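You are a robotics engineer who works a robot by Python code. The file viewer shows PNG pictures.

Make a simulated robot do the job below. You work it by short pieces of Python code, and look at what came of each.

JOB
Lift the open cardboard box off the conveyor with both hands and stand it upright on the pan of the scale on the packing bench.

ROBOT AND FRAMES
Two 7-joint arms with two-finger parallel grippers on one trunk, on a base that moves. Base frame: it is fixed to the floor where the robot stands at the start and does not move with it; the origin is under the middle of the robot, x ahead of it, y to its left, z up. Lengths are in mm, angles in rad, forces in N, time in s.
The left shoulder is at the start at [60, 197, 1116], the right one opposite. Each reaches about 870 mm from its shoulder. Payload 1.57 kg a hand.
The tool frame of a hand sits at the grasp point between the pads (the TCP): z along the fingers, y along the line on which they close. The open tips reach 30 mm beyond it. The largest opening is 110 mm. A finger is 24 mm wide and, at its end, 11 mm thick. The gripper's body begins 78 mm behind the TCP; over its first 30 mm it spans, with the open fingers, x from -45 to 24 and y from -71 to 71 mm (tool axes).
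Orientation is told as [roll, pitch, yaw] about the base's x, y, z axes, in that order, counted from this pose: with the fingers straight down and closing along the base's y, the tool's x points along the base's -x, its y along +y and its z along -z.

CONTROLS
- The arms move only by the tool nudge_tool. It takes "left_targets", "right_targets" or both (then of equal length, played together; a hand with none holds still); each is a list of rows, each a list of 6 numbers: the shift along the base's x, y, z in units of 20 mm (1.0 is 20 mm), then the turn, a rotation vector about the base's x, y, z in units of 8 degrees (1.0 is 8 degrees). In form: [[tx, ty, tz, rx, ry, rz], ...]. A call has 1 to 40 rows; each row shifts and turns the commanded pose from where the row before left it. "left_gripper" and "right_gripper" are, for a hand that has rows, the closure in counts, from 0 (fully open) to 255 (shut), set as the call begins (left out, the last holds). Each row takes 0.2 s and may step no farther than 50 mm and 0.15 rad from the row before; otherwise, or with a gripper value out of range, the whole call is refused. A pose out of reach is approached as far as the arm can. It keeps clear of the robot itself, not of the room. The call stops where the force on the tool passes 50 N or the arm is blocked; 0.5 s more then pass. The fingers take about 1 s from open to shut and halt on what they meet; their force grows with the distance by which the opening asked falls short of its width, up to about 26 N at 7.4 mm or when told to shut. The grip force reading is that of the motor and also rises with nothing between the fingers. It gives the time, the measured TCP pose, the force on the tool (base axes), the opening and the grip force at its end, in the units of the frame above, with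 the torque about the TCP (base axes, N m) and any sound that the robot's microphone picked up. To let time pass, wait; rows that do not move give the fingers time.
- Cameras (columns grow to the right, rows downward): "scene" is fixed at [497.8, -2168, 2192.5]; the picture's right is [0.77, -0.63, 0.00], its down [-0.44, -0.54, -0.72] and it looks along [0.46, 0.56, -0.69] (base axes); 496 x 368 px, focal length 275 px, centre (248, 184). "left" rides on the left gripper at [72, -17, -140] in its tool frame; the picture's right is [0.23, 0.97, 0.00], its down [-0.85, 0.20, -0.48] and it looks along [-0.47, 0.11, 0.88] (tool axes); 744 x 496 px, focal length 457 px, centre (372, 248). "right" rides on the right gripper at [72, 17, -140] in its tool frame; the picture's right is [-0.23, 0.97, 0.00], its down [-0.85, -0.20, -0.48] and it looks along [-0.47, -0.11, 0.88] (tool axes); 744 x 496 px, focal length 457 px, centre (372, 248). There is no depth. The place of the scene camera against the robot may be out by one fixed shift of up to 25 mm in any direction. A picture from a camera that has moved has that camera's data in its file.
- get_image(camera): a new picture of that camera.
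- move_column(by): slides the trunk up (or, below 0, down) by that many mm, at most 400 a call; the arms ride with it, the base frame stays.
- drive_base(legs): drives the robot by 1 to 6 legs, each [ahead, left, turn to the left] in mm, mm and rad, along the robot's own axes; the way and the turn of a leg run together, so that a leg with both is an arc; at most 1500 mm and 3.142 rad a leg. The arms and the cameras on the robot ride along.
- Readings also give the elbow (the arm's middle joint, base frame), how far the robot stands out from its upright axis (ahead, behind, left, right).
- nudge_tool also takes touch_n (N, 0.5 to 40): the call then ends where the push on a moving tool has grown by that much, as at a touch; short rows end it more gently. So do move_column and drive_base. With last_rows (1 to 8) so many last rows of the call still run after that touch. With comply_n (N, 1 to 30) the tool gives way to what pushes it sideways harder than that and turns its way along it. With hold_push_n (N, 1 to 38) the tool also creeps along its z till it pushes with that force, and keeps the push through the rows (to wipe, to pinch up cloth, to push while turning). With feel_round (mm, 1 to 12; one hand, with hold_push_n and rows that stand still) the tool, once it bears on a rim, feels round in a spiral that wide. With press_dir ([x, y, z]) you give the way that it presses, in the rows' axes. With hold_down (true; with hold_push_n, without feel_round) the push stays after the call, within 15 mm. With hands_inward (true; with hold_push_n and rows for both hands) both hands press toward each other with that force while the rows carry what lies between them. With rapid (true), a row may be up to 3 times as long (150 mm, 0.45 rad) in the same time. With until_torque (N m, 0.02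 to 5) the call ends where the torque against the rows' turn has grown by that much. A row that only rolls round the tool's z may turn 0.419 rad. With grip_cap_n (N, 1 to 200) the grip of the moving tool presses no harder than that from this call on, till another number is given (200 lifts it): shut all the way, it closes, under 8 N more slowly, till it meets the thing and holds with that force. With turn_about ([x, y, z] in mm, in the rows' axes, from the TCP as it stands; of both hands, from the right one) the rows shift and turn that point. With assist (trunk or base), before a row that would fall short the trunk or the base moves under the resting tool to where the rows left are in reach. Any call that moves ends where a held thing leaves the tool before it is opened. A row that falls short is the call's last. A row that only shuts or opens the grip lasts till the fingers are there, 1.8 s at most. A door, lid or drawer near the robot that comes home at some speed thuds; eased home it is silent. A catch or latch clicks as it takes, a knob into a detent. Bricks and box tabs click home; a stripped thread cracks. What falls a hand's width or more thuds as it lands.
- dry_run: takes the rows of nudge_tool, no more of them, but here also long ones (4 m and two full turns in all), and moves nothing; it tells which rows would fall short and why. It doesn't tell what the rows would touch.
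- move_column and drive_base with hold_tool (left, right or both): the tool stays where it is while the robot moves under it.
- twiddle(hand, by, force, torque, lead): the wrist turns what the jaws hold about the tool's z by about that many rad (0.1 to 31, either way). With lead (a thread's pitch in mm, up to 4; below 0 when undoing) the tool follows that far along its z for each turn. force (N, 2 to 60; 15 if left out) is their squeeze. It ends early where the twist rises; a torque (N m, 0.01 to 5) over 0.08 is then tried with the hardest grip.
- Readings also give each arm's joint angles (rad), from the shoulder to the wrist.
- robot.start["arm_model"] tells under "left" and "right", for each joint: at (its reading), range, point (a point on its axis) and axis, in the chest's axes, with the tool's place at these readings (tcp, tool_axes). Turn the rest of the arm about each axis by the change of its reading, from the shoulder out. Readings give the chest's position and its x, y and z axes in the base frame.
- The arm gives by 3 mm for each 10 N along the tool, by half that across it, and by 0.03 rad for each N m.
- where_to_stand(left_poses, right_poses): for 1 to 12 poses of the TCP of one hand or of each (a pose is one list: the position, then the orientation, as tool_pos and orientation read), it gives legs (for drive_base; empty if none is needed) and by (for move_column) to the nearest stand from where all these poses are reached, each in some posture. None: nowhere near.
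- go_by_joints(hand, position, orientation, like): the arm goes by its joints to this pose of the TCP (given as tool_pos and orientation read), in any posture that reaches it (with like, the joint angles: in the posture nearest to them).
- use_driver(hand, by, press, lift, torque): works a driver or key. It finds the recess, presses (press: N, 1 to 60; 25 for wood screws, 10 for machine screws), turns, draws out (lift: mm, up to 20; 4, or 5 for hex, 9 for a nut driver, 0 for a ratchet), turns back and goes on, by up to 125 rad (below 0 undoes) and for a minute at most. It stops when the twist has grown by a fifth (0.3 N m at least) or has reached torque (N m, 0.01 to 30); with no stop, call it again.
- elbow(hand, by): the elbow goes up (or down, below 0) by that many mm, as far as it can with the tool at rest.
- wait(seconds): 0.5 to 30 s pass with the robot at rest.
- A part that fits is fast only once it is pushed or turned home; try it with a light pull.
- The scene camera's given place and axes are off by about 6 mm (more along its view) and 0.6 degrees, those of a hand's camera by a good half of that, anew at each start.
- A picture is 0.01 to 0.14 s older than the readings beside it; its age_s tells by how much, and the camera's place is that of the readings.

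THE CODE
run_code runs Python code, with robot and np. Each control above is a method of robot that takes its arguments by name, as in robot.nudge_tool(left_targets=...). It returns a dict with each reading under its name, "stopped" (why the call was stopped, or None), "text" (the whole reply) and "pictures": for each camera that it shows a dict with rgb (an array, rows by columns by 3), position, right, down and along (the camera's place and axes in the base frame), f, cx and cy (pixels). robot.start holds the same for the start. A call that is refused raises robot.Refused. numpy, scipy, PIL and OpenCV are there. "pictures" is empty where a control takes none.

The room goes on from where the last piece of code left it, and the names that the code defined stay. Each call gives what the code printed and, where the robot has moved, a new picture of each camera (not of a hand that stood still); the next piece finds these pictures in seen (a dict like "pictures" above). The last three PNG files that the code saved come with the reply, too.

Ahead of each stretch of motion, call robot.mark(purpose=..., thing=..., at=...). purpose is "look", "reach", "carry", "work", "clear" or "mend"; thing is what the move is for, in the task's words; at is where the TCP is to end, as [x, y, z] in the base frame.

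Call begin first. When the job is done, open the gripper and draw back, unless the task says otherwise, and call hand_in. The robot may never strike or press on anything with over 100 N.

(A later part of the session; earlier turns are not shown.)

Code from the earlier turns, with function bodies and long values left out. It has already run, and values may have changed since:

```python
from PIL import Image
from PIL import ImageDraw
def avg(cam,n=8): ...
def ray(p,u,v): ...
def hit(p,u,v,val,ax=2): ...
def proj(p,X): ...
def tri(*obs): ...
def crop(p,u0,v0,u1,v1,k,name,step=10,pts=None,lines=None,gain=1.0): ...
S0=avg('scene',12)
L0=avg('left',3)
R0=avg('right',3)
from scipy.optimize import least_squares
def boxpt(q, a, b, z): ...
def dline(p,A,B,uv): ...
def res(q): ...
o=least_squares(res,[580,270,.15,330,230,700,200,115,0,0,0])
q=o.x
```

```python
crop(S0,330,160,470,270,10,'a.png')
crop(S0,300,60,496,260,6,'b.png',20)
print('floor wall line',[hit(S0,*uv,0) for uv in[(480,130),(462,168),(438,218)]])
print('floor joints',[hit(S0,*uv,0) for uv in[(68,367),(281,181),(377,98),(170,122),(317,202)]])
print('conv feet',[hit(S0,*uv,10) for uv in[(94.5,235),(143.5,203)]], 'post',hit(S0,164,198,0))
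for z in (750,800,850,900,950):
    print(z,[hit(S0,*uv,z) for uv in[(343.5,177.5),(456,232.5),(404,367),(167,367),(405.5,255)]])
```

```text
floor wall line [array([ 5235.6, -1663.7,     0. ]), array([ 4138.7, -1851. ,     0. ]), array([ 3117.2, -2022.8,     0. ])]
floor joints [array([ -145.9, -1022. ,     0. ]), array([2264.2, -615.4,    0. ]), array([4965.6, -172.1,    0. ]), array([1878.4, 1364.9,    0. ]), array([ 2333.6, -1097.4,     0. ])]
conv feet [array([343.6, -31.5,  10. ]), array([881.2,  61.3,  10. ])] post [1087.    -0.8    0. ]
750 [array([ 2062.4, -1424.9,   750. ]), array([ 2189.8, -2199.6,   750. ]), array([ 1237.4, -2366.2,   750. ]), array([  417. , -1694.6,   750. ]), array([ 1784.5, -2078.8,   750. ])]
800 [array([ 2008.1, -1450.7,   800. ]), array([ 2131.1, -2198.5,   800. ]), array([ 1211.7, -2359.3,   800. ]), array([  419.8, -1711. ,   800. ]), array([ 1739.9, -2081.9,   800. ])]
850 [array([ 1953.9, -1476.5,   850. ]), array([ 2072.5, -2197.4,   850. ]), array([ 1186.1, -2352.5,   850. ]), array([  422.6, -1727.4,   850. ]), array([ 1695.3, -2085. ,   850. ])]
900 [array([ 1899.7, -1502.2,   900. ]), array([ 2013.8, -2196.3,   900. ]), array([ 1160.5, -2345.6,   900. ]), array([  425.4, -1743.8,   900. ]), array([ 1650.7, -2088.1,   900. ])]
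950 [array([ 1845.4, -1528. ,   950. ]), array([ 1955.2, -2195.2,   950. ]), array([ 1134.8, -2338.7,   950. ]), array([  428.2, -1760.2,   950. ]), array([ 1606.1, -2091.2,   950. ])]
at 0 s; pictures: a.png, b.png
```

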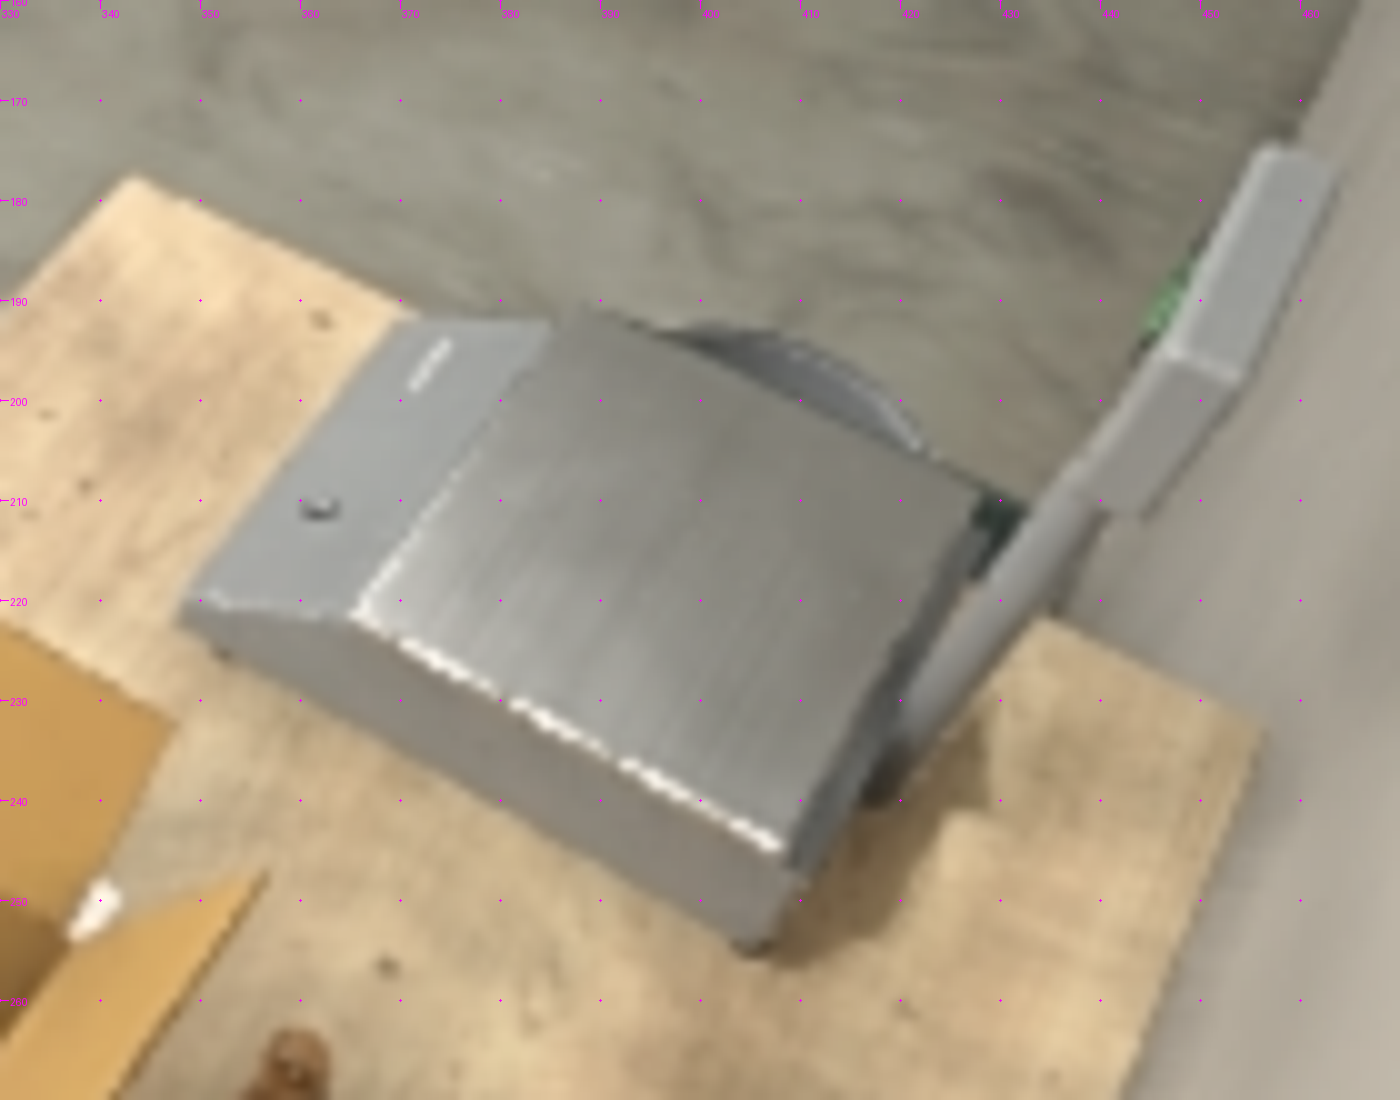

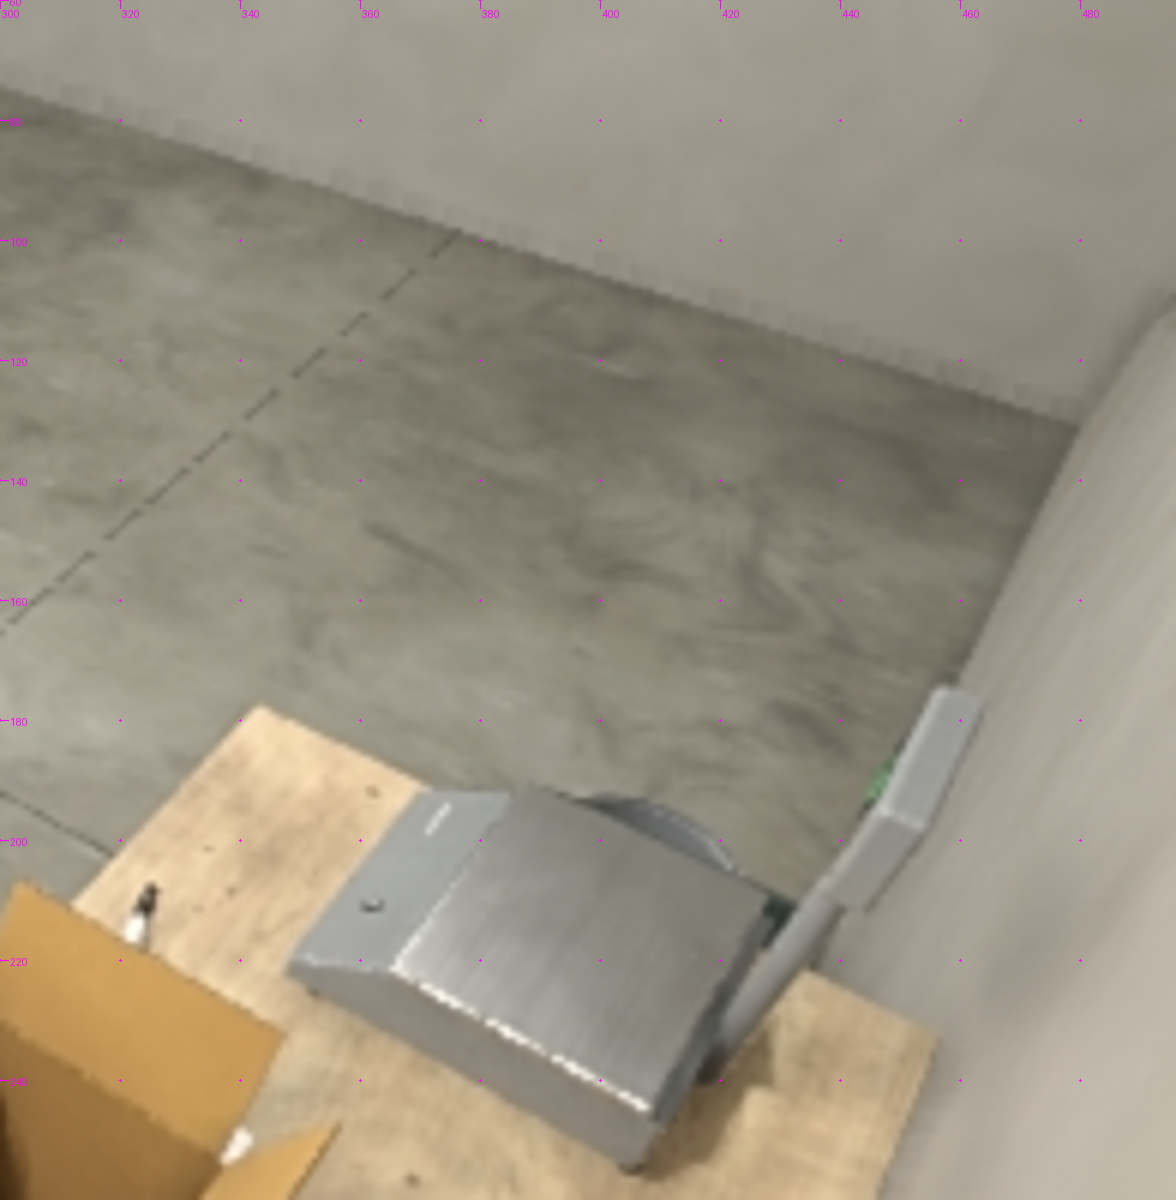

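```python
TH=0.166
EX=np.array([np.cos(TH),np.sin(TH),0]);EY=np.array([-np.sin(TH),np.cos(TH),0]);EZ=np.array([0,0,1.])
RM=np.array([EX,EY,EZ])
room=lambda X:RM@np.array(X,float)
base=lambda X:RM.T@np.array(X,float)
pan=[(365,221.5),(387.5,190.5),(427.5,209.5),(408,245.3)]
for z in (950,1000,1030,1060):
    print(z,[room(hit(S0,*uv,z)) for uv in pan])
for z in (850,900):
    print('bench',z,[room(hit(S0,*uv,z)) for uv in[(343.5,177.5),(456,232.5),(167,367),(405.5,255),(352,226)]])
    print('otherbox',[room(hit(S0,*uv,z)) for uv in[(243.5,305),(285,341.5),(289.5,256)]])
for z in (1200,1250,1300): print('otherflap',[room(hit(S0,*uv,z)) for uv in[(303.5,207),(347.5,232.5),(356.5,247),(291.5,207)]])
for z in (1250,1300,1350): print('display',[room(hit(S0,*uv,z)) for uv in[(446,195),(454,198),(456,174.5),(463.5,177)]])
for z in (0,400,600):print('round thing',[room(hit(S0,*uv,z)) for uv in[(398,193),(411,195),(423,205),(430,211)]])
print('box',[room(boxpt(q,a,b,q[5])) for a in(0,1) for b in(0,1)])
print('conv',room(hit(S0,94.5,235,10)),room(hit(S0,143.5,203,10)),room(hit(S0,61,193,700)),room(hit(S0,135,156,700)),room(hit(R0,136,72,700)))
print('post',room(hit(S0,164,198,0)),[room(hit(S0,*uv,950)) for uv in[(117.5,122),(141,111),(165.5,125.5),(141,137)]])
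```

```text
950 [array([ 1308.6, -2078.4,   950. ]), array([ 1639.9, -2079.7,   950. ]), array([ 1638.9, -2319.4,   950. ]), array([ 1306.9, -2317.5,   950. ])]
1000 [array([ 1261.3, -2084.1,  1000. ]), array([ 1579.2, -2085.4,  1000. ]), array([ 1578.3, -2315.4,  1000. ]), array([ 1259.6, -2313.6,  1000. ])]
1030 [array([ 1232.9, -2087.6,  1030. ]), array([ 1542.9, -2088.8,  1030. ]), array([ 1541.9, -2313. ,  1030. ]), array([ 1231.3, -2311.3,  1030. ])]
1060 [array([ 1204.5, -2091. ,  1060. ]), array([ 1506.5, -2092.2,  1060. ]), array([ 1505.5, -2310.6,  1060. ]), array([ 1202.9, -2308.9,  1060. ])]
bench 850 [array([ 1683.1, -1779. ,   850. ]), array([ 1680.9, -2509.7,   850. ]), array([  131.4, -1773.5,   850. ]), array([ 1327.5, -2336.5,   850. ]), array([ 1318.4, -2022.3,   850. ])]
otherbox [array([  531.1, -1842.9,   850. ]), array([  533.1, -2087.1,   850. ]), array([  898.4, -1855.6,   850. ])]
bench 900 [array([ 1625.3, -1795.5,   900. ]), array([ 1623.2, -2498.9,   900. ]), array([  131.4, -1790.1,   900. ]), array([ 1283. , -2332.2,   900. ]), array([ 1274.2, -2029.7,   900. ])]
otherbox [array([  516.3, -1857. ,   900. ]), array([  518.2, -2092. ,   900. ]), array([  869.9, -1869.2,   900. ])]
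otherflap [array([  961.7, -1848. ,  1200. ]), array([  963.1, -2075.2,  1200. ]), array([  919.5, -2137.9,  1200. ]), array([  923.9, -1804.8,  1200. ])]
otherflap [array([  920. , -1866.8,  1250. ]), array([  921.3, -2082.5,  1250. ]), array([  879.9, -2142.1,  1250. ]), array([  884.1, -1825.7,  1250. ])]
otherflap [array([  878.2, -1885.5,  1300. ]), array([  879.5, -2089.8,  1300. ]), array([  840.2, -2146.3,  1300. ]), array([  844.2, -1846.7,  1300. ])]
display [array([ 1428.9, -2334. ,  1250. ]), array([ 1432.3, -2367.5,  1250. ]), array([ 1621.4, -2333.6,  1250. ]), array([ 1625.4, -2366.9,  1250. ])]
display [array([ 1360.1, -2328. ,  1300. ]), array([ 1363.4, -2359.7,  1300. ]), array([ 1542.4, -2327.6,  1300. ]), array([ 1546.2, -2359.2,  1300. ])]
display [array([ 1291.4, -2321.9,  1350. ]), array([ 1294.4, -2351.9,  1350. ]), array([ 1463.5, -2321.6,  1350. ]), array([ 1467. , -2351.4,  1350. ])]
round thing [array([ 2830.3, -2074.9,     0. ]), array([ 2893.7, -2194. ,     0. ]), array([ 2825.7, -2339.8,     0. ]), array([ 2785.8, -2420.9,     0. ])]
round thing [array([ 2338.2, -2101.4,   400. ]), array([ 2390. , -2198.8,   400. ]), array([ 2334.4, -2318. ,   400. ]), array([ 2301.8, -2384.3,   400. ])]
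round thing [array([ 2092.1, -2114.7,   600. ]), array([ 2138.1, -2201.2,   600. ]), array([ 2088.8, -2307.1,   600. ]), array([ 2059.8, -2366. ,   600. ])]
box [array([491.3,  13.1, 705.6]), array([493.1, 384.1, 705.6]), array([712.7,  12. , 705.6]), array([714.5, 383. , 705.6])]
conv [333.7 -87.9  10. ] [879.3 -85.2  10. ] [ 290.5 -202.7  700. ] [ 910.3 -227.1  700. ] [ 283.6 -207.1  700. ]
post [1072.  -180.4    0. ] [array([941.4, -39.4, 950. ]), array([1178.4,  -28.3,  950. ]), array([1176.5, -391.4,  950. ]), array([ 946.3, -383.5,  950. ])]
at 0 s; pictures: none, as the robot has not moved
```

```python
from scipy.spatial.transform import Rotation as Ro, Slerp
st=dict(robot.start)
def upd(r,show=True):
    st.update({k:v for k,v in r.items() if k!='pictures'})
    if show: print(r['text'])
    return r
def pose(h): return np.array(st[h+'_tool_pos'],float),Ro.from_euler('xyz',st[h+'_orientation'])
def rows_of(Ps,Rs):
    return [list(map(float,np.r_[(Ps[i+1]-Ps[i])/20,np.degrees((Rs[i+1]*Rs[i].inv()).as_rotvec())/8])) for i in range(len(Ps)-1)]
def bez(C,t):
    C=[np.array(c,float) for c in C]
    while len(C)>1: C=[(1-t)*a+t*b for a,b in zip(C,C[1:])]
    return C[0]
def ease(n): 
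    t=np.linspace(0,1,n+1); return .5*t+.5*(3*t**2-2*t**3)
def path(h,ctrl,R1,n):
    p,R=pose(h);T=ease(n);sl=Slerp([0,1],Ro.concatenate([R,R1]))
    Ps=[bez([p]+ctrl,t) for t in T];Rs=[sl(min(1,t)) for t in T]
    return rows_of(Ps,Rs),Ps
RG=Ro.from_euler('xyz',[0,-np.radians(30),0.164])
print('finger dir',RG.apply([0,0,-1]))
rl,Pl=path('left',[base([415,398,1130]),base([430,392,1160]),base([535,383,1140])],RG,12)
rr,Pr=path('right',[base([390,-15,1120]),base([440,0,1160]),base([535,13,1140])],RG,12)
for a,b in zip(Pl,Pr): print(room(a),room(b))
print(robot.dry_run(left_targets=rl,right_targets=rr)['text'])
d=list(base([68,0,-120])/20)+[0,0,0]
print(robot.dry_run(left_targets=rl+[d],right_targets=rr+[d])['text'])
print('wheels',hit(S0,85,250,50),hit(S0,26,282,50),hit(S0,74,223,50))
```

```text
finger dir [ 0.5  0.1 -0.9]
[435.7 400.5 937.1] [381.1 -24.8 984.9]
[432.8 400.1 965.6] [ 382.8  -23.3 1005. ]
[429.9 399.5 999.9] [ 386.1  -21.1 1029.6]
[ 427.9  398.6 1035.4] [ 391.7  -18.3 1055.7]
[ 428.1  397.4 1068.6] [ 400.   -14.9 1080.9]
[ 431.3  395.9 1096.7] [ 411.3  -11.1 1102.9]
[ 438.2  394.2 1118.4] [ 425.8   -7.1 1120.6]
[ 449.2  392.3 1133.2] [ 443.    -3.  1133.3]
[ 464.   390.2 1141.7] [ 462.3    1.1 1141.1]
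[ 481.7  388.1 1145.1] [ 482.6    4.9 1144.5]
[ 500.9  386.1 1144.9] [ 502.6    8.2 1144.6]
[ 519.5  384.4 1142.7] [ 520.7   11.  1142.6]
[ 535.  383. 1140.] [ 535.   13. 1140.]
every row is in reach
every row is in reach
wheels [ 227.9 -184.    50. ] [-238.1 -193.4   50. ] [236.9 202.3  50. ]
at 0 s; pictures: scene
```

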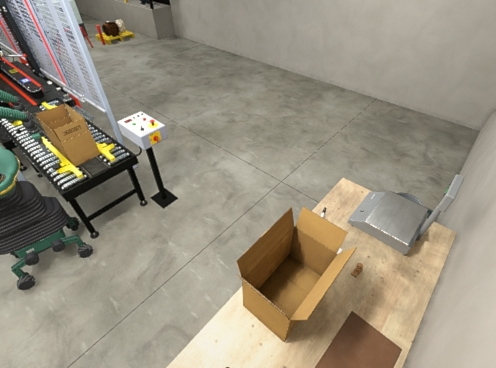

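```python
robot.mark(purpose='reach',thing='open cardboard box',at=base([535,383,1140]).tolist())
r=upd(robot.nudge_tool(left_targets=rl,right_targets=rr))
```

```text
t: 3.5
left_tool_pos: [464.3, 465.4, 1140.8]
left_orientation: [0.004, -0.526, 0.16]
left_force: [0.9, 0.2, -0.1]
left_ft_torque: [0.0, 0.0, 0.02]
left_grip_width: 110.0
left_grasp_force: 0.0
left_joint angles: [0.75, 0.113, 0.04, 1.791, 0.36, 0.808, -0.745]
left_elbow: [112.9, 244.0, 1419.5]
right_tool_pos: [524.4, 104.3, 1140.3]
right_orientation: [0.003, -0.522, 0.164]
right_force: [0.1, 0.7, 0.5]
right_ft_torque: [0.0, 0.02, 0.03]
right_grip_width: 110.0
right_grasp_force: 0.2
right_joint angles: [-0.407, 0.339, 0.354, 1.511, -0.489, 0.901, 0.778]
right_elbow: [180.5, -130.2, 1396.0]
left joints allow a turn about the tool's z of: [2.269, -3.84]
right joints allow a turn about the tool's z of: [0.0, -4.014]
trunk travel left (down, up): [-611.0, 379.0]
robot x, y, heading: [-2.8, 2.4, 0.004]
stands out: [559.0, 290.0, 537.0, 284.0]
chest position: [2.3, 2.5, 1116.2]
chest axes: [[1.0, 0.0, -0.0016], [0.0, 1.0, -0.0016], [0.0016, 0.0016, 1.0]]
at 4 s; pictures: scene, right, left
```

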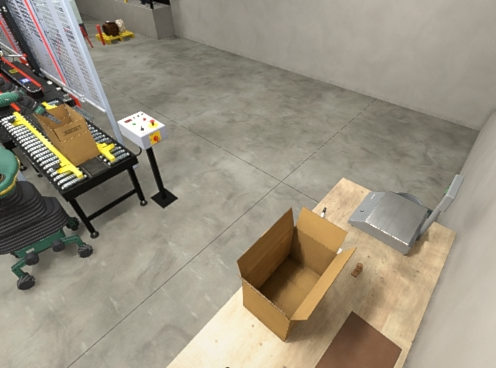

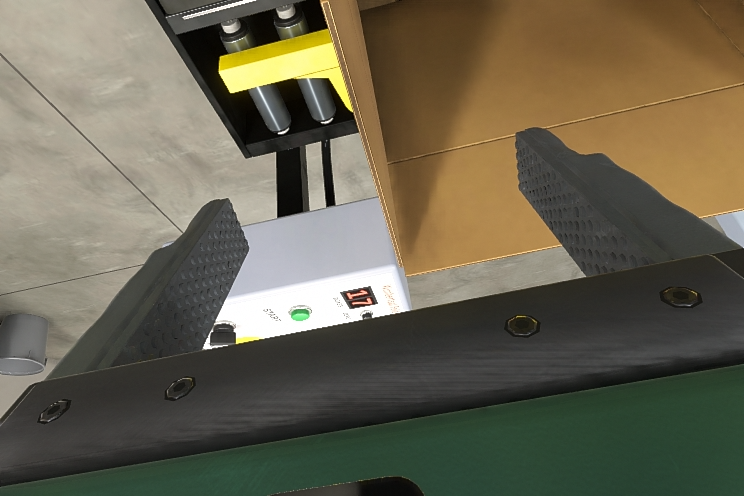

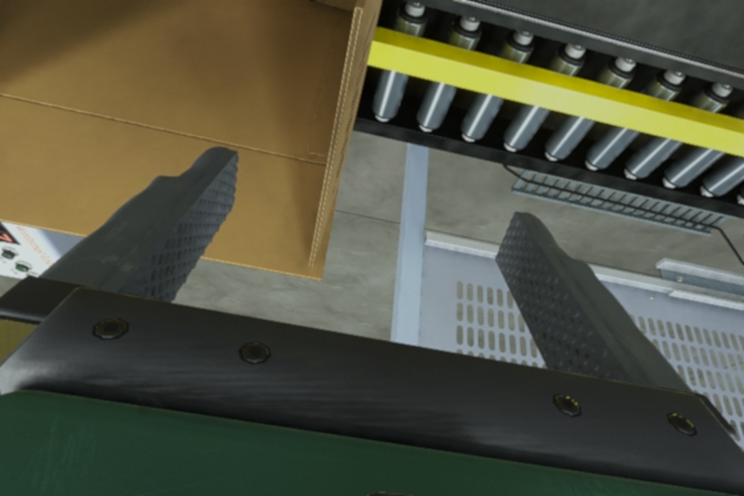

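```python
S1=avg('scene',8);L1=avg('left',3);R1=avg('right',3)
crop(L1,0,0,420,320,3.4,'a.png',20,gain=1.4)
crop(R1,300,0,744,320,3.3,'b.png',20,gain=1.2)
crop(S1,0,70,130,190,10,'c.png',pts=[pose('left')[0],pose('right')[0]]+[pose(h)[0]+pose(h)[1].apply([0,s*60,-30]) for h in('left','right') for s in(-1,1)])
print(room(L1['position']),room(R1['position']))
```

```text
[ 402.7  366.4 1226.6] [ 401.    31.3 1225.7]
at 4 s; pictures: a.png, b.png, c.png
```

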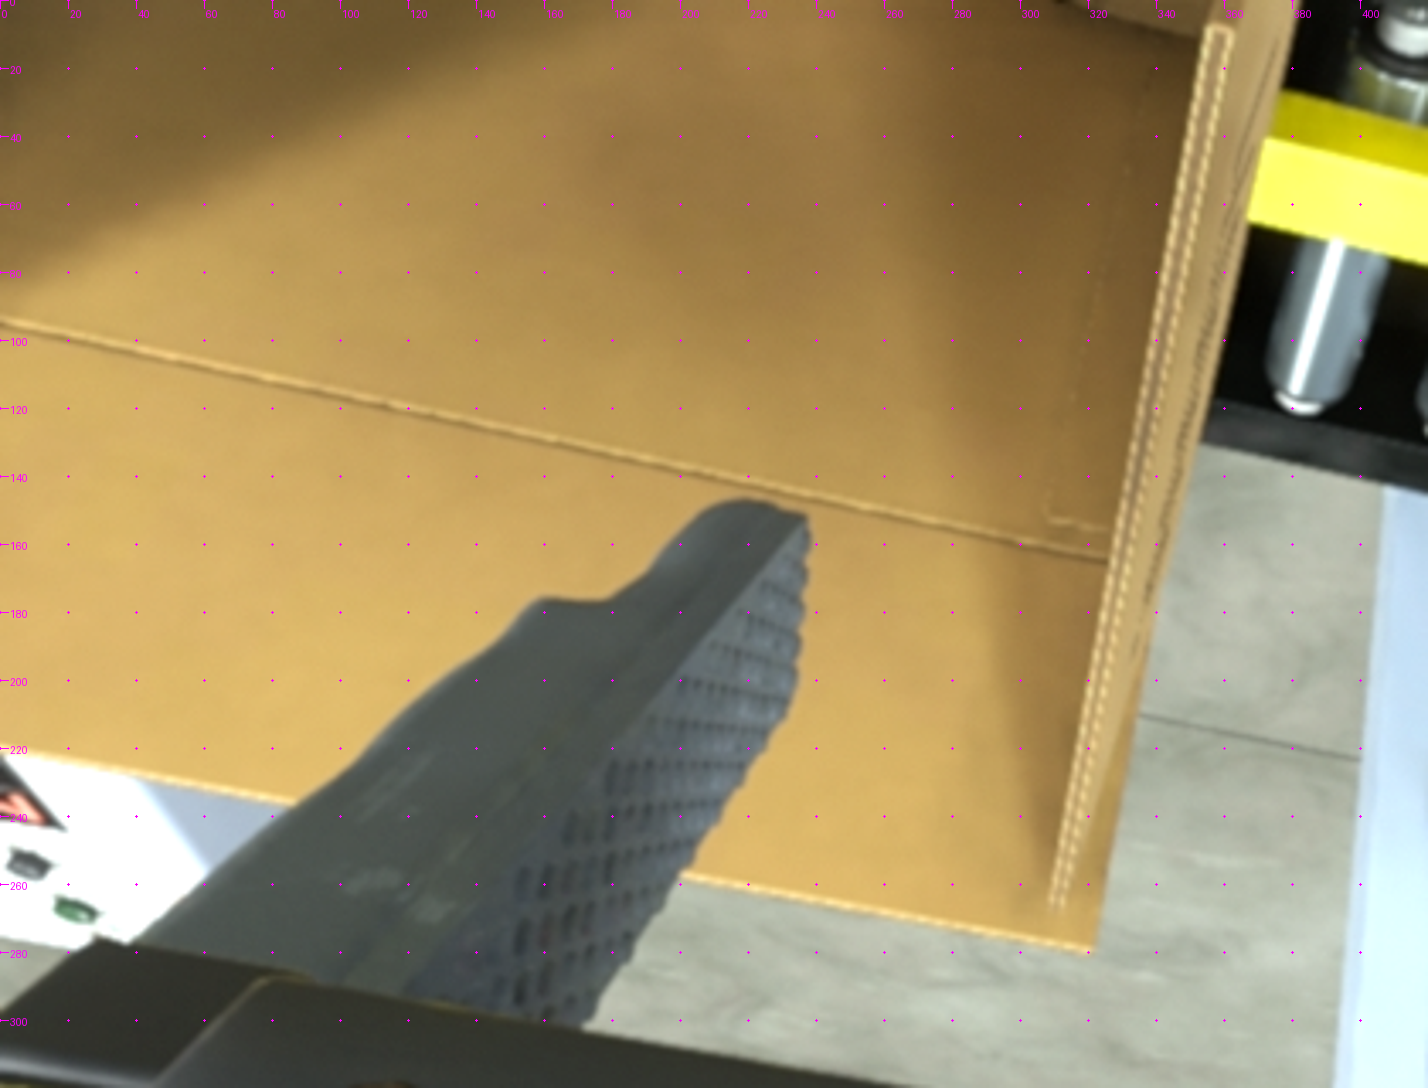

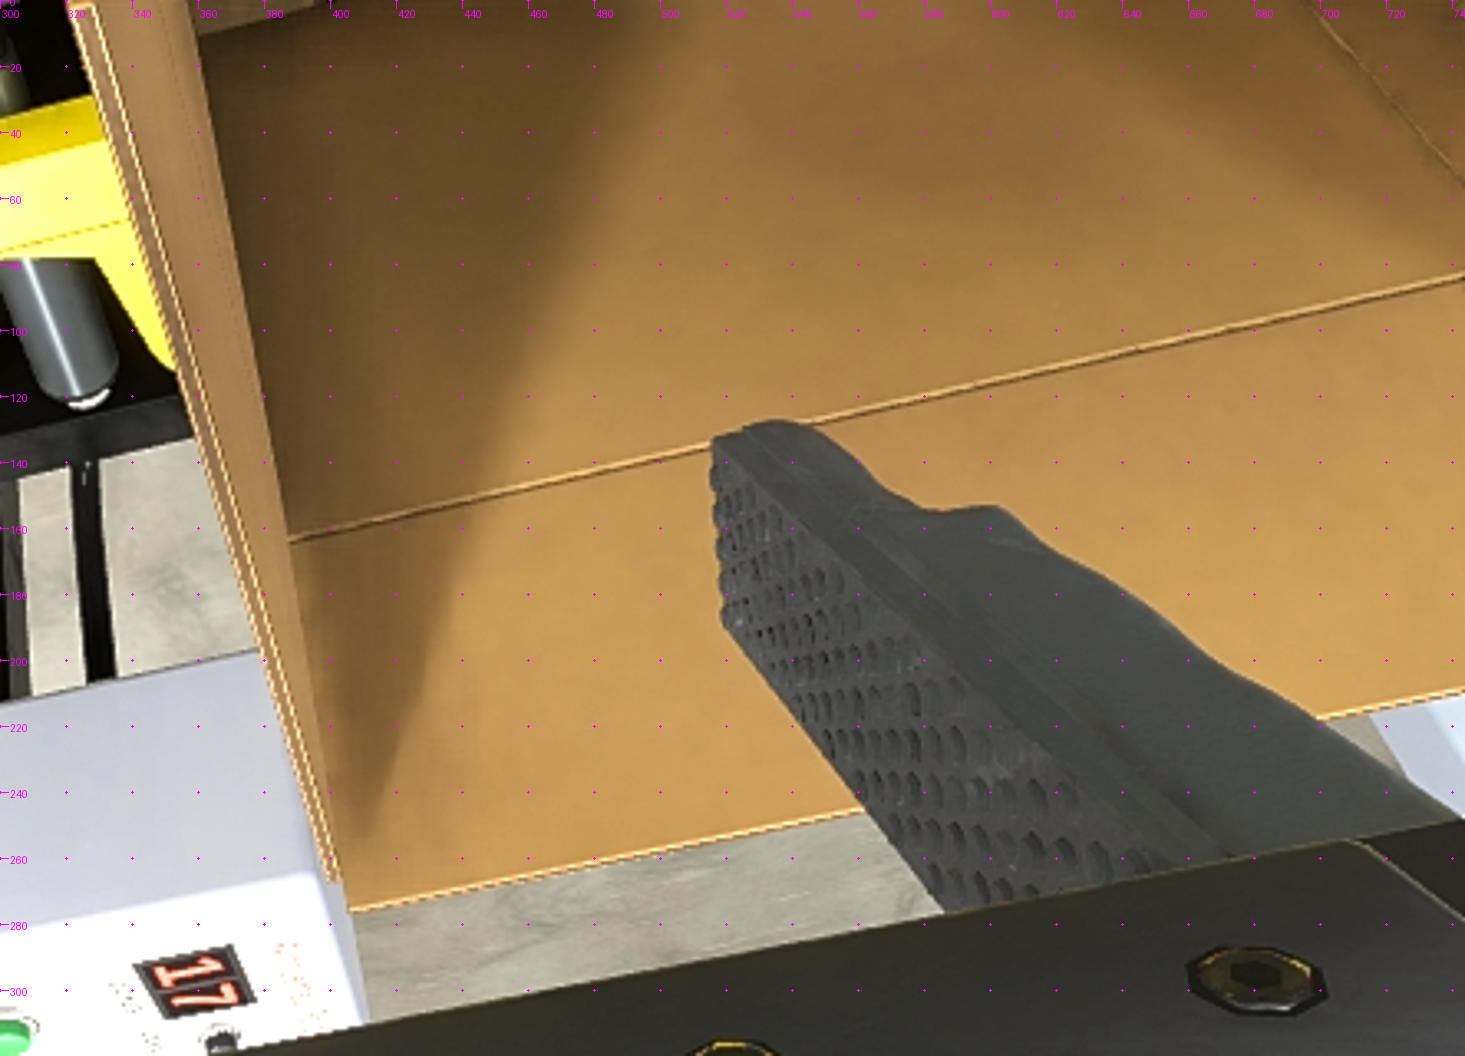

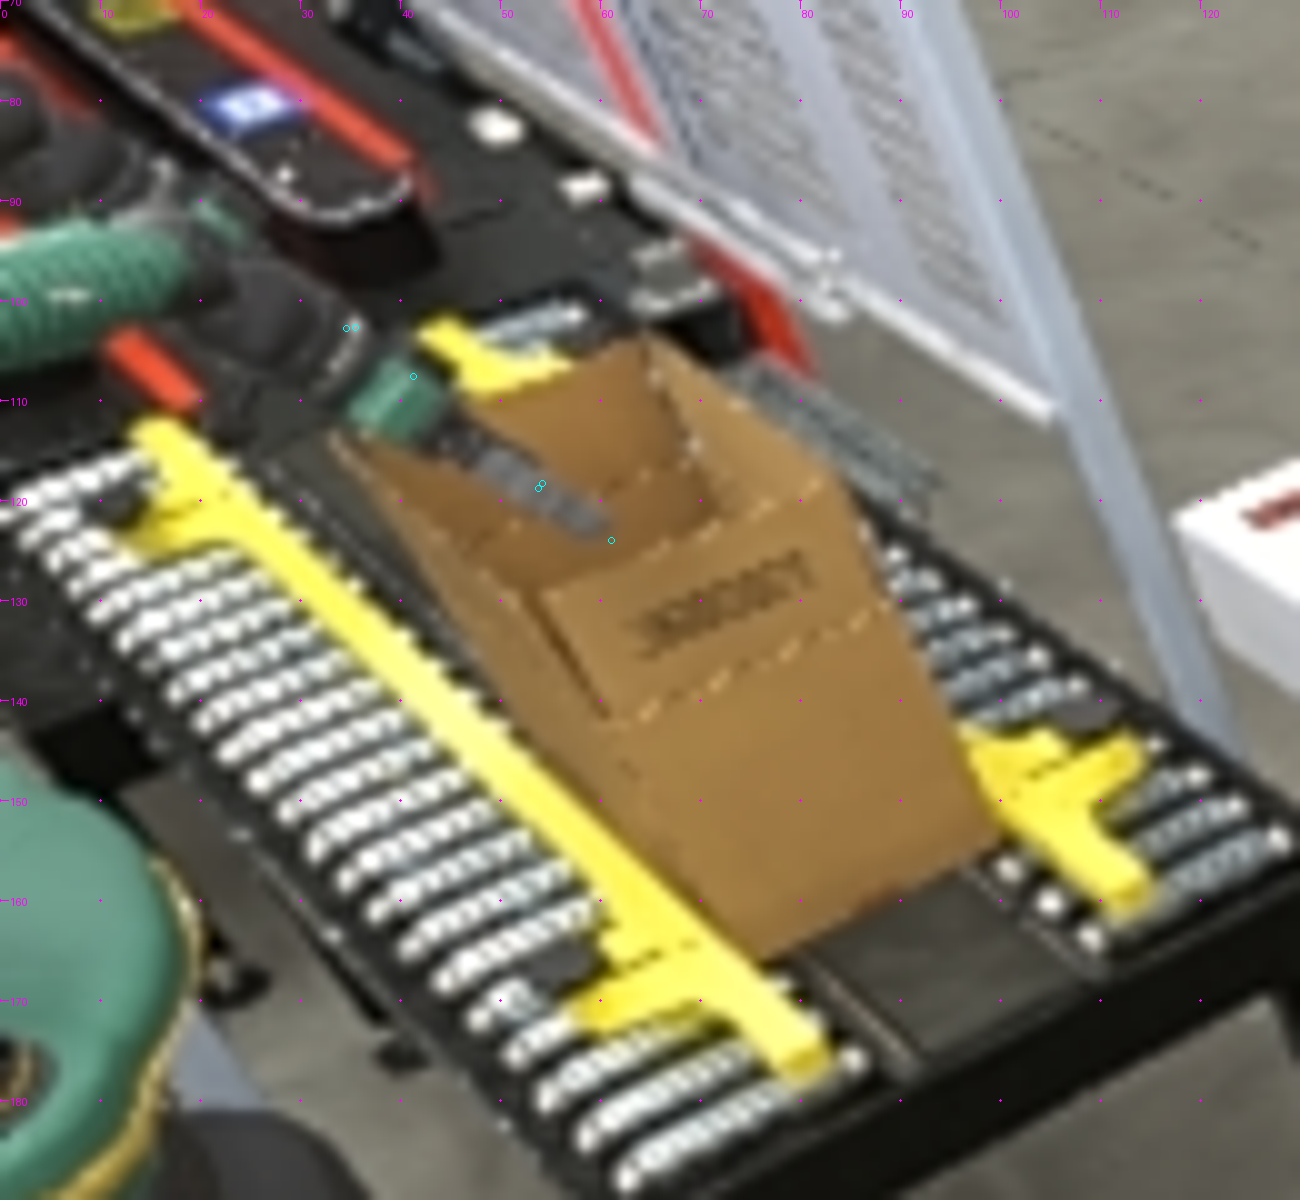

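```python
for z in (1045,1055,1065):
    print(z,'L flap',room(hit(L1,358.5,8,z)),room(hit(L1,310.5,267,z)),'R flap',room(hit(R1,325,2,z)),room(hit(R1,401,266,z)))
    print('   far flap',room(hit(L1,322,280,z)),room(hit(L1,0,221,z)),room(hit(R1,406,276,z)),room(hit(R1,744,209,z)))
for z in (935,945,955):
    print(z,'crease',room(hit(L1,0,94,z)),room(hit(L1,326,165,z)),room(hit(L1,343.5,168,z)),room(hit(R1,388,164,z)),room(hit(R1,744,84,z)))
print('bottom',room(hit(L1,352,10,712)),room(hit(R1,360,11,712)), 'L outer',room(hit(L1,381,0,945)),room(hit(R1,357,0,945)))
for nm,o in [('R near',((R1,325,2),(S1,54,129.3))),('R far',((R1,401,266),(S1,83,117.5))),('L far',((L1,310.5,267),(S1,64,103.3))),('start btn',((R1,300.5,316),(S1,134,124)))]:
    X,e=tri(*o);print(nm,room(X),e)
```

```text
1045 L flap [ 512.9  362.1 1045. ] [ 742.2  360.9 1045. ] R flap [ 501.5   13.8 1045. ] [ 725.    12.2 1045. ]
   far flap [ 761.8  372.6 1045. ] [ 765.8  106.3 1045. ] [ 743.7   13.8 1045. ] [ 744.6  283.7 1045. ]
1055 L flap [ 506.9  362.3 1055. ] [ 723.5  361.2 1055. ] R flap [ 495.9   14.7 1055. ] [ 707.1   13.3 1055. ]
   far flap [ 742.   372.3 1055. ] [ 745.8  120.6 1055. ] [ 724.7   14.8 1055. ] [ 725.6  269.8 1055. ]
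1065 L flap [ 500.8  362.6 1065. ] [ 704.8  361.5 1065. ] R flap [ 490.3   15.7 1065. ] [ 689.1   14.3 1065. ]
   far flap [ 722.2  371.9 1065. ] [ 725.8  134.9 1065. ] [ 705.7   15.8 1065. ] [ 706.6  255.8 1065. ]
935 crease [739.8  62.6 935. ] [739.6 355.5 935. ] [738.5 372.3 935. ] [725.2  16.8 935. ] [726.3 332.2 935. ]
945 crease [728.2  73.  945. ] [728.1 355.8 945. ] [727.  372.1 945. ] [714.1  17.3 945. ] [715.1 321.8 945. ]
955 crease [716.7  83.4 955. ] [716.5 356.2 955. ] [715.5 371.9 955. ] [702.9  17.8 955. ] [703.9 311.5 955. ]
bottom [719.5 347.2 712. ] [707.4  17.7 712. ] L outer [564.9 372.6 945. ] [561.1  23.6 945. ]
R near [ 496.3   15.9 1064.8] [5.1, 5.1]
R far [ 716.5   15.8 1060.1] [9.5, 9.5]
L far [ 719.9  362.9 1063.7] [6.2, 6.2]
start btn [1017.  -165.7  939.3] [6.3, 6.3]
at 4 s; pictures: none, as the robot has not moved
```

```python
T0=np.diag([-1.,1,-1])
def toolcam(p,h):
    P,R=pose(h);M=R.as_matrix()@T0
    c=dict(p);c['position']=M.T@(p['position']-P)
    for k in('right','down','along'):c[k]=M.T@p[k]
    return c
cl,cr=toolcam(L1,'left'),toolcam(R1,'right')
print(cl['position'],cr['position'])
print('L',hit(cl,237,152,30),hit(cl,517,212,30),hit(cl,231,210,30),hit(cl,496,259,30))
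print('R',hit(cr,515,133,30),hit(cr,229,199,30),hit(cr,519,189,30),hit(cr,249,249,30))
print('bolts L',[hit(cl,*uv,24,0) for uv in[(110,328),(255,353),(567,404),(682,424)]])
print('bolts R',[hit(cr,*uv,24,0) for uv in[(681,297),(522,326),(180,389),(54,411)]])
print(room(hit(L0,306,325,880)),room(hit(L0,306,325,900)),room(hit(L0,333,190,730)))
```

```text
[  71.1  -16.1 -140.6] [  73.1   15.2 -140.5]
L [  9.7 -54.3  30. ] [10.6 59.  30. ] [-15.  -54.5  30. ] [-12.2  58.5  30. ]
R [17.9 57.8 30. ] [ 17.3 -56.2  30. ] [-4.9 57.5 30. ] [ -6.1 -56.4  30. ]
bolts L [array([ 24. , -42.2, -90.3]), array([ 24. , -22.2, -90.2]), array([ 24. ,  26.3, -89.5]), array([ 24. ,  46.4, -89.4])]
bolts R [array([ 24. ,  51.8, -83.6]), array([ 24. ,  28. , -83.7]), array([ 24. , -29.4, -84. ]), array([ 24. , -53.2, -83.8])]
[519.4 371.2 880. ] [503.6 373.9 900. ] [500.  373.8 730. ]
at 4 s; pictures: none, as the robot has not moved
```

```python
RL=Ro.from_rotvec(EX*np.radians(4))*RG
rl,Pl=path('left',[base([545,355,1105]),base([609,363,1022])],RL,7)
rr,Pr=path('right',[base([555,14,1105]),base([609,14,1022])],RG,7)
robot.mark(purpose='reach',thing='open cardboard box',at=base([609,363,1022]).tolist())
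r=upd(robot.nudge_tool(left_targets=rl,right_targets=rr,left_gripper=120,right_gripper=120))
print(room(pose('left')[0]),room(pose('right')[0]))
```

```text
t: 6.1
left_tool_pos: [540.7, 458.7, 1022.8]
left_orientation: [0.076, -0.517, 0.126]
left_force: [0.1, 0.6, 1.6]
left_ft_torque: [0.03, 0.02, -0.02]
left_grip_width: 58.5
left_grasp_force: 0.0
left_joint angles: [0.607, 0.4, 0.059, 1.798, 0.271, 0.449, -0.628]
left_elbow: [186.8, 285.1, 1391.3]
right_tool_pos: [598.5, 110.2, 1022.5]
right_orientation: [-0.002, -0.527, 0.165]
right_force: [0.1, -0.1, -0.9]
right_ft_torque: [-0.03, 0.01, 0.01]
right_grip_width: 58.2
right_grasp_force: 0.0
right_joint angles: [-0.435, 0.648, 0.255, 1.414, -0.602, 0.688, 0.831]
right_elbow: [251.8, -100.7, 1342.7]
left joints allow a turn about the tool's z of: [3.491, -4.189]
right joints allow a turn about the tool's z of: [0.349, -4.014]
trunk travel left (down, up): [-611.0, 379.0]
robot x, y, heading: [-2.8, 2.4, 0.004]
stands out: [629.0, 290.0, 506.0, 284.0]
chest position: [2.8, 2.3, 1115.4]
chest axes: [[1.0, 0.0, -0.0022], [0.0, 1.0, -0.0018], [0.0022, 0.0018, 1.0]]
[ 609.1  363.  1022.8] [ 608.5    9.8 1022.5]
at 6 s; pictures: scene, right, left
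```

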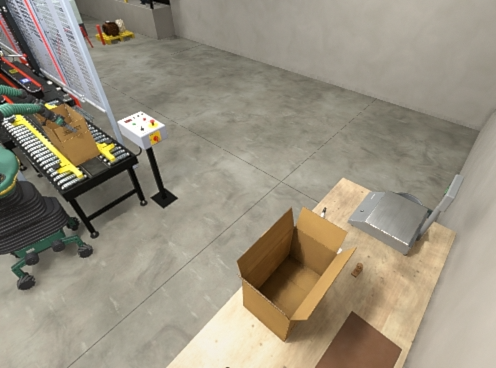

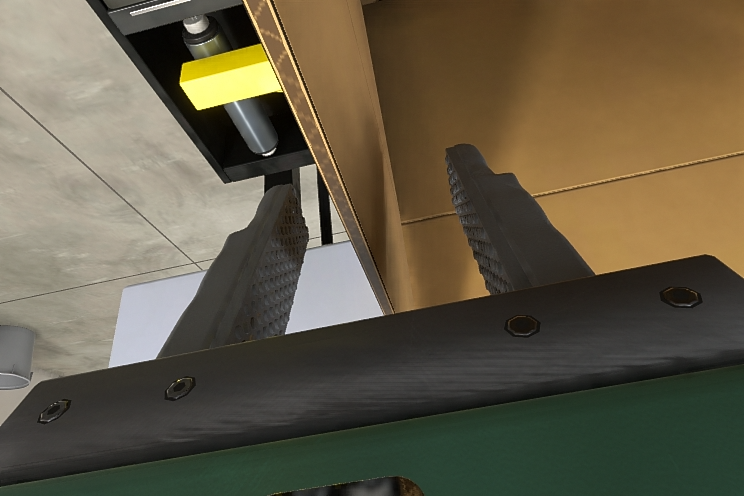

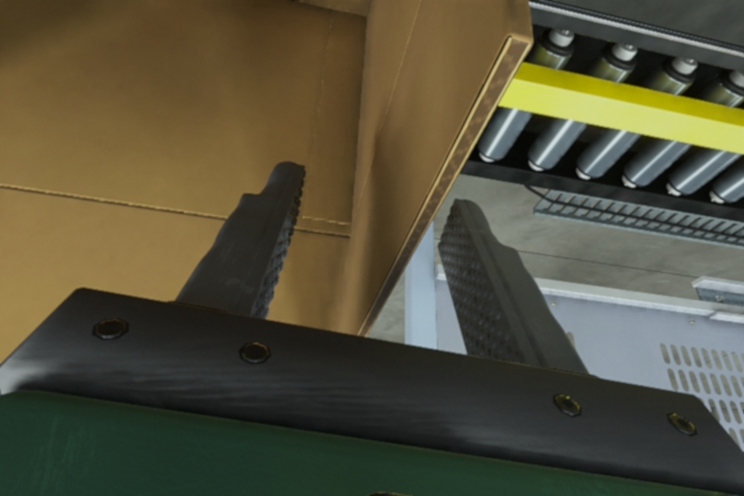

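```python
g=robot.get_image(camera='left');print(g.keys())
L2=avg('left',2);R2=avg('right',2)
print(room(L2['position']),room(R2['position']))
X,e=tri((L1,358.5,8),(L2,521,38));print('L near corner',room(X),e)
X,e=tri((R1,388,164),(R2,401,223));print('R crease corner',room(X),e)
X,e=tri((R1,360,11),(R2,362,4));print('R bottom corner',room(X),e)
X,e=tri((R1,229.5,93),(R2,196,110));print('guide',room(X),e)
for z in(1050,1058,1066):
    print(z,room(hit(L2,521,38,z)),room(hit(L2,363,334,z)),room(hit(R2,256,0,z)),room(hit(R2,388,313,z)))
print(room(hit(L2,350,237,945)),room(hit(L2,421,0,945)),room(hit(R2,401,223,945)))
```

```text
dict_keys(['stopped', 'text', 'taken', 'pictures'])
[ 476.7  343.4 1107.7] [ 476.1   28.1 1107.1]
L near corner [ 502.9  362.5 1062.5] [0.4, 0.4]
R crease corner [711.2  17.4 947.6] [0.0, 0.0]
R bottom corner [772.3  14.7 603.2] [0.1, 0.1]
guide [ 756.5 -165.8  732.7] [0.9, 0.9]
1050 [ 510.7  368.  1050. ] [ 627.9  367.5 1050. ] [ 505.7   14.  1050. ] [ 607.7   13.2 1050. ]
1058 [ 506.   364.5 1058. ] [ 607.   364.1 1058. ] [ 501.6   16.  1058. ] [ 589.3   15.3 1058. ]
1066 [ 501.3  361.1 1066. ] [ 586.   360.8 1066. ] [ 497.4   17.9 1066. ] [ 570.8   17.4 1066. ]
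[730.4 371.1 945. ] [567.  371.3 945. ] [715.   17.2 945. ]
at 6 s; pictures: none, as the robot has not moved
```

```python
Z=[0.]*6
robot.mark(purpose='reach',thing='open cardboard box',at=base([609,14,1022]).tolist())
r=upd(robot.nudge_tool(left_targets=[Z]*6,right_targets=[list(base([0.5,4.2,0])/20)+[0,0,0]]+[Z]*5,left_gripper=255,right_gripper=255))
print(room(pose('left')[0]),room(pose('right')[0]))
```

```text
t: 7.4
left_tool_pos: [539.5, 460.3, 1022.4]
left_orientation: [0.079, -0.515, 0.123]
left_force: [-1.2, 2.9, 0.4]
left_mean force: [-0.21, 1.37, 0.3]
left_ft_torque: [0.22, -0.18, -0.11]
left_grip_width: 3.1
left_grasp_force: 25.3
left_joint angles: [0.604, 0.403, 0.054, 1.791, 0.264, 0.454, -0.625]
left_elbow: [188.8, 284.7, 1387.7]
right_tool_pos: [599.4, 115.2, 1023.9]
right_orientation: [-0.008, -0.52, 0.168]
right_force: [1.8, -2.4, -0.2]
right_mean force: [0.8, -1.55, 0.3]
right_ft_torque: [-0.14, 0.29, -0.03]
right_grip_width: 3.0
right_grasp_force: 26.6
right_joint angles: [-0.447, 0.658, 0.253, 1.389, -0.602, 0.709, 0.833]
right_elbow: [254.5, -95.2, 1338.6]
left joints allow a turn about the tool's z of: [3.491, -4.189]
right joints allow a turn about the tool's z of: [0.175, -4.014]
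trunk travel left (down, up): [-611.0, 379.0]
robot x, y, heading: [-2.8, 2.4, 0.004]
stands out: [625.0, 290.0, 507.0, 285.0]
chest position: [2.9, 2.4, 1115.4]
chest axes: [[1.0, 0.0, -0.0023], [0.0, 1.0, -0.0018], [0.0023, 0.0018, 1.0]]
[ 608.1  364.8 1022.4] [ 610.2   14.6 1023.9]
at 7 s; pictures: scene, right, left
```

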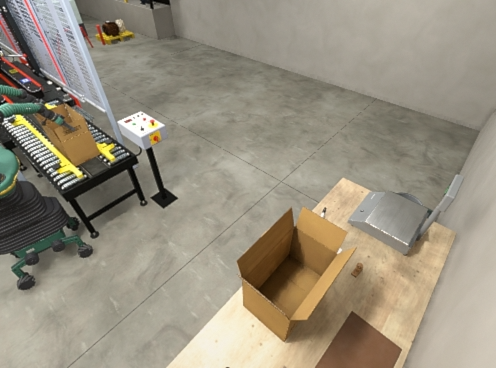

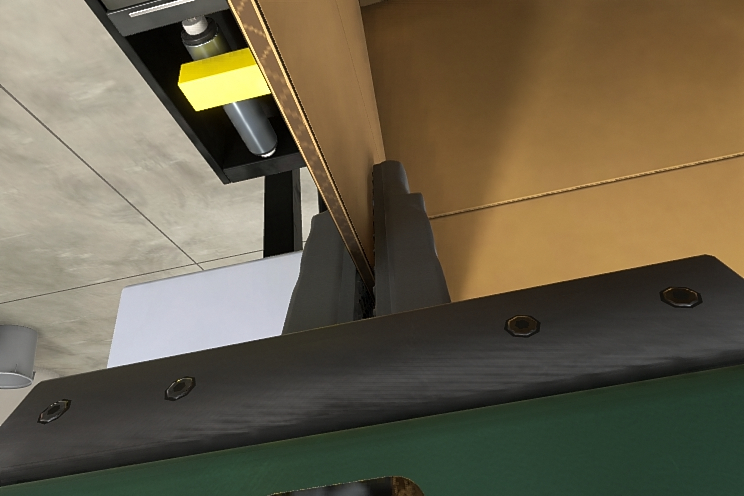

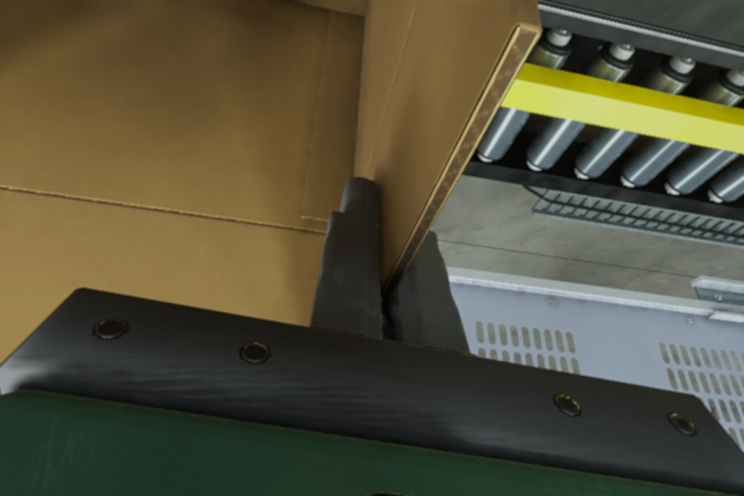

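```python
G0={h:pose(h) for h in('left','right')};L3=seen['left'];R3=seen['right']
robot.mark(purpose='carry',thing='open cardboard box',at=(pose('left')[0]+[0,0,370]).tolist())
r=upd(robot.move_column(by=60))
```

```text
t: 8.7
left_tool_pos: [540.1, 461.1, 1080.9]
left_orientation: [0.079, -0.515, 0.125]
left_force: [-1.2, 2.4, -1.8]
left_ft_torque: [0.17, 0.01, -0.05]
left_grip_width: 3.1
left_grasp_force: 25.7
left_joint angles: [0.621, 0.403, 0.075, 1.798, 0.25, 0.447, -0.614]
left_elbow: [187.6, 282.8, 1449.1]
right_tool_pos: [598.2, 115.3, 1081.4]
right_orientation: [-0.012, -0.521, 0.168]
right_force: [1.0, -2.0, -1.4]
right_ft_torque: [-0.2, 0.02, -0.14]
right_grip_width: 3.0
right_grasp_force: 26.0
right_joint angles: [-0.436, 0.66, 0.271, 1.396, -0.625, 0.71, 0.848]
right_elbow: [251.8, -99.9, 1403.8]
trunk travel left (down, up): [-671.0, 319.0]
robot x, y, heading: [-2.8, 2.4, 0.004]
stands out: [624.0, 290.0, 507.0, 284.0]
chest position: [3.0, 3.8, 1175.5]
chest axes: [[1.0, 0.0, -0.0029], [0.0, 1.0, -0.0022], [0.0029, 0.0022, 1.0]]
at 9 s; pictures: scene, right, left
```

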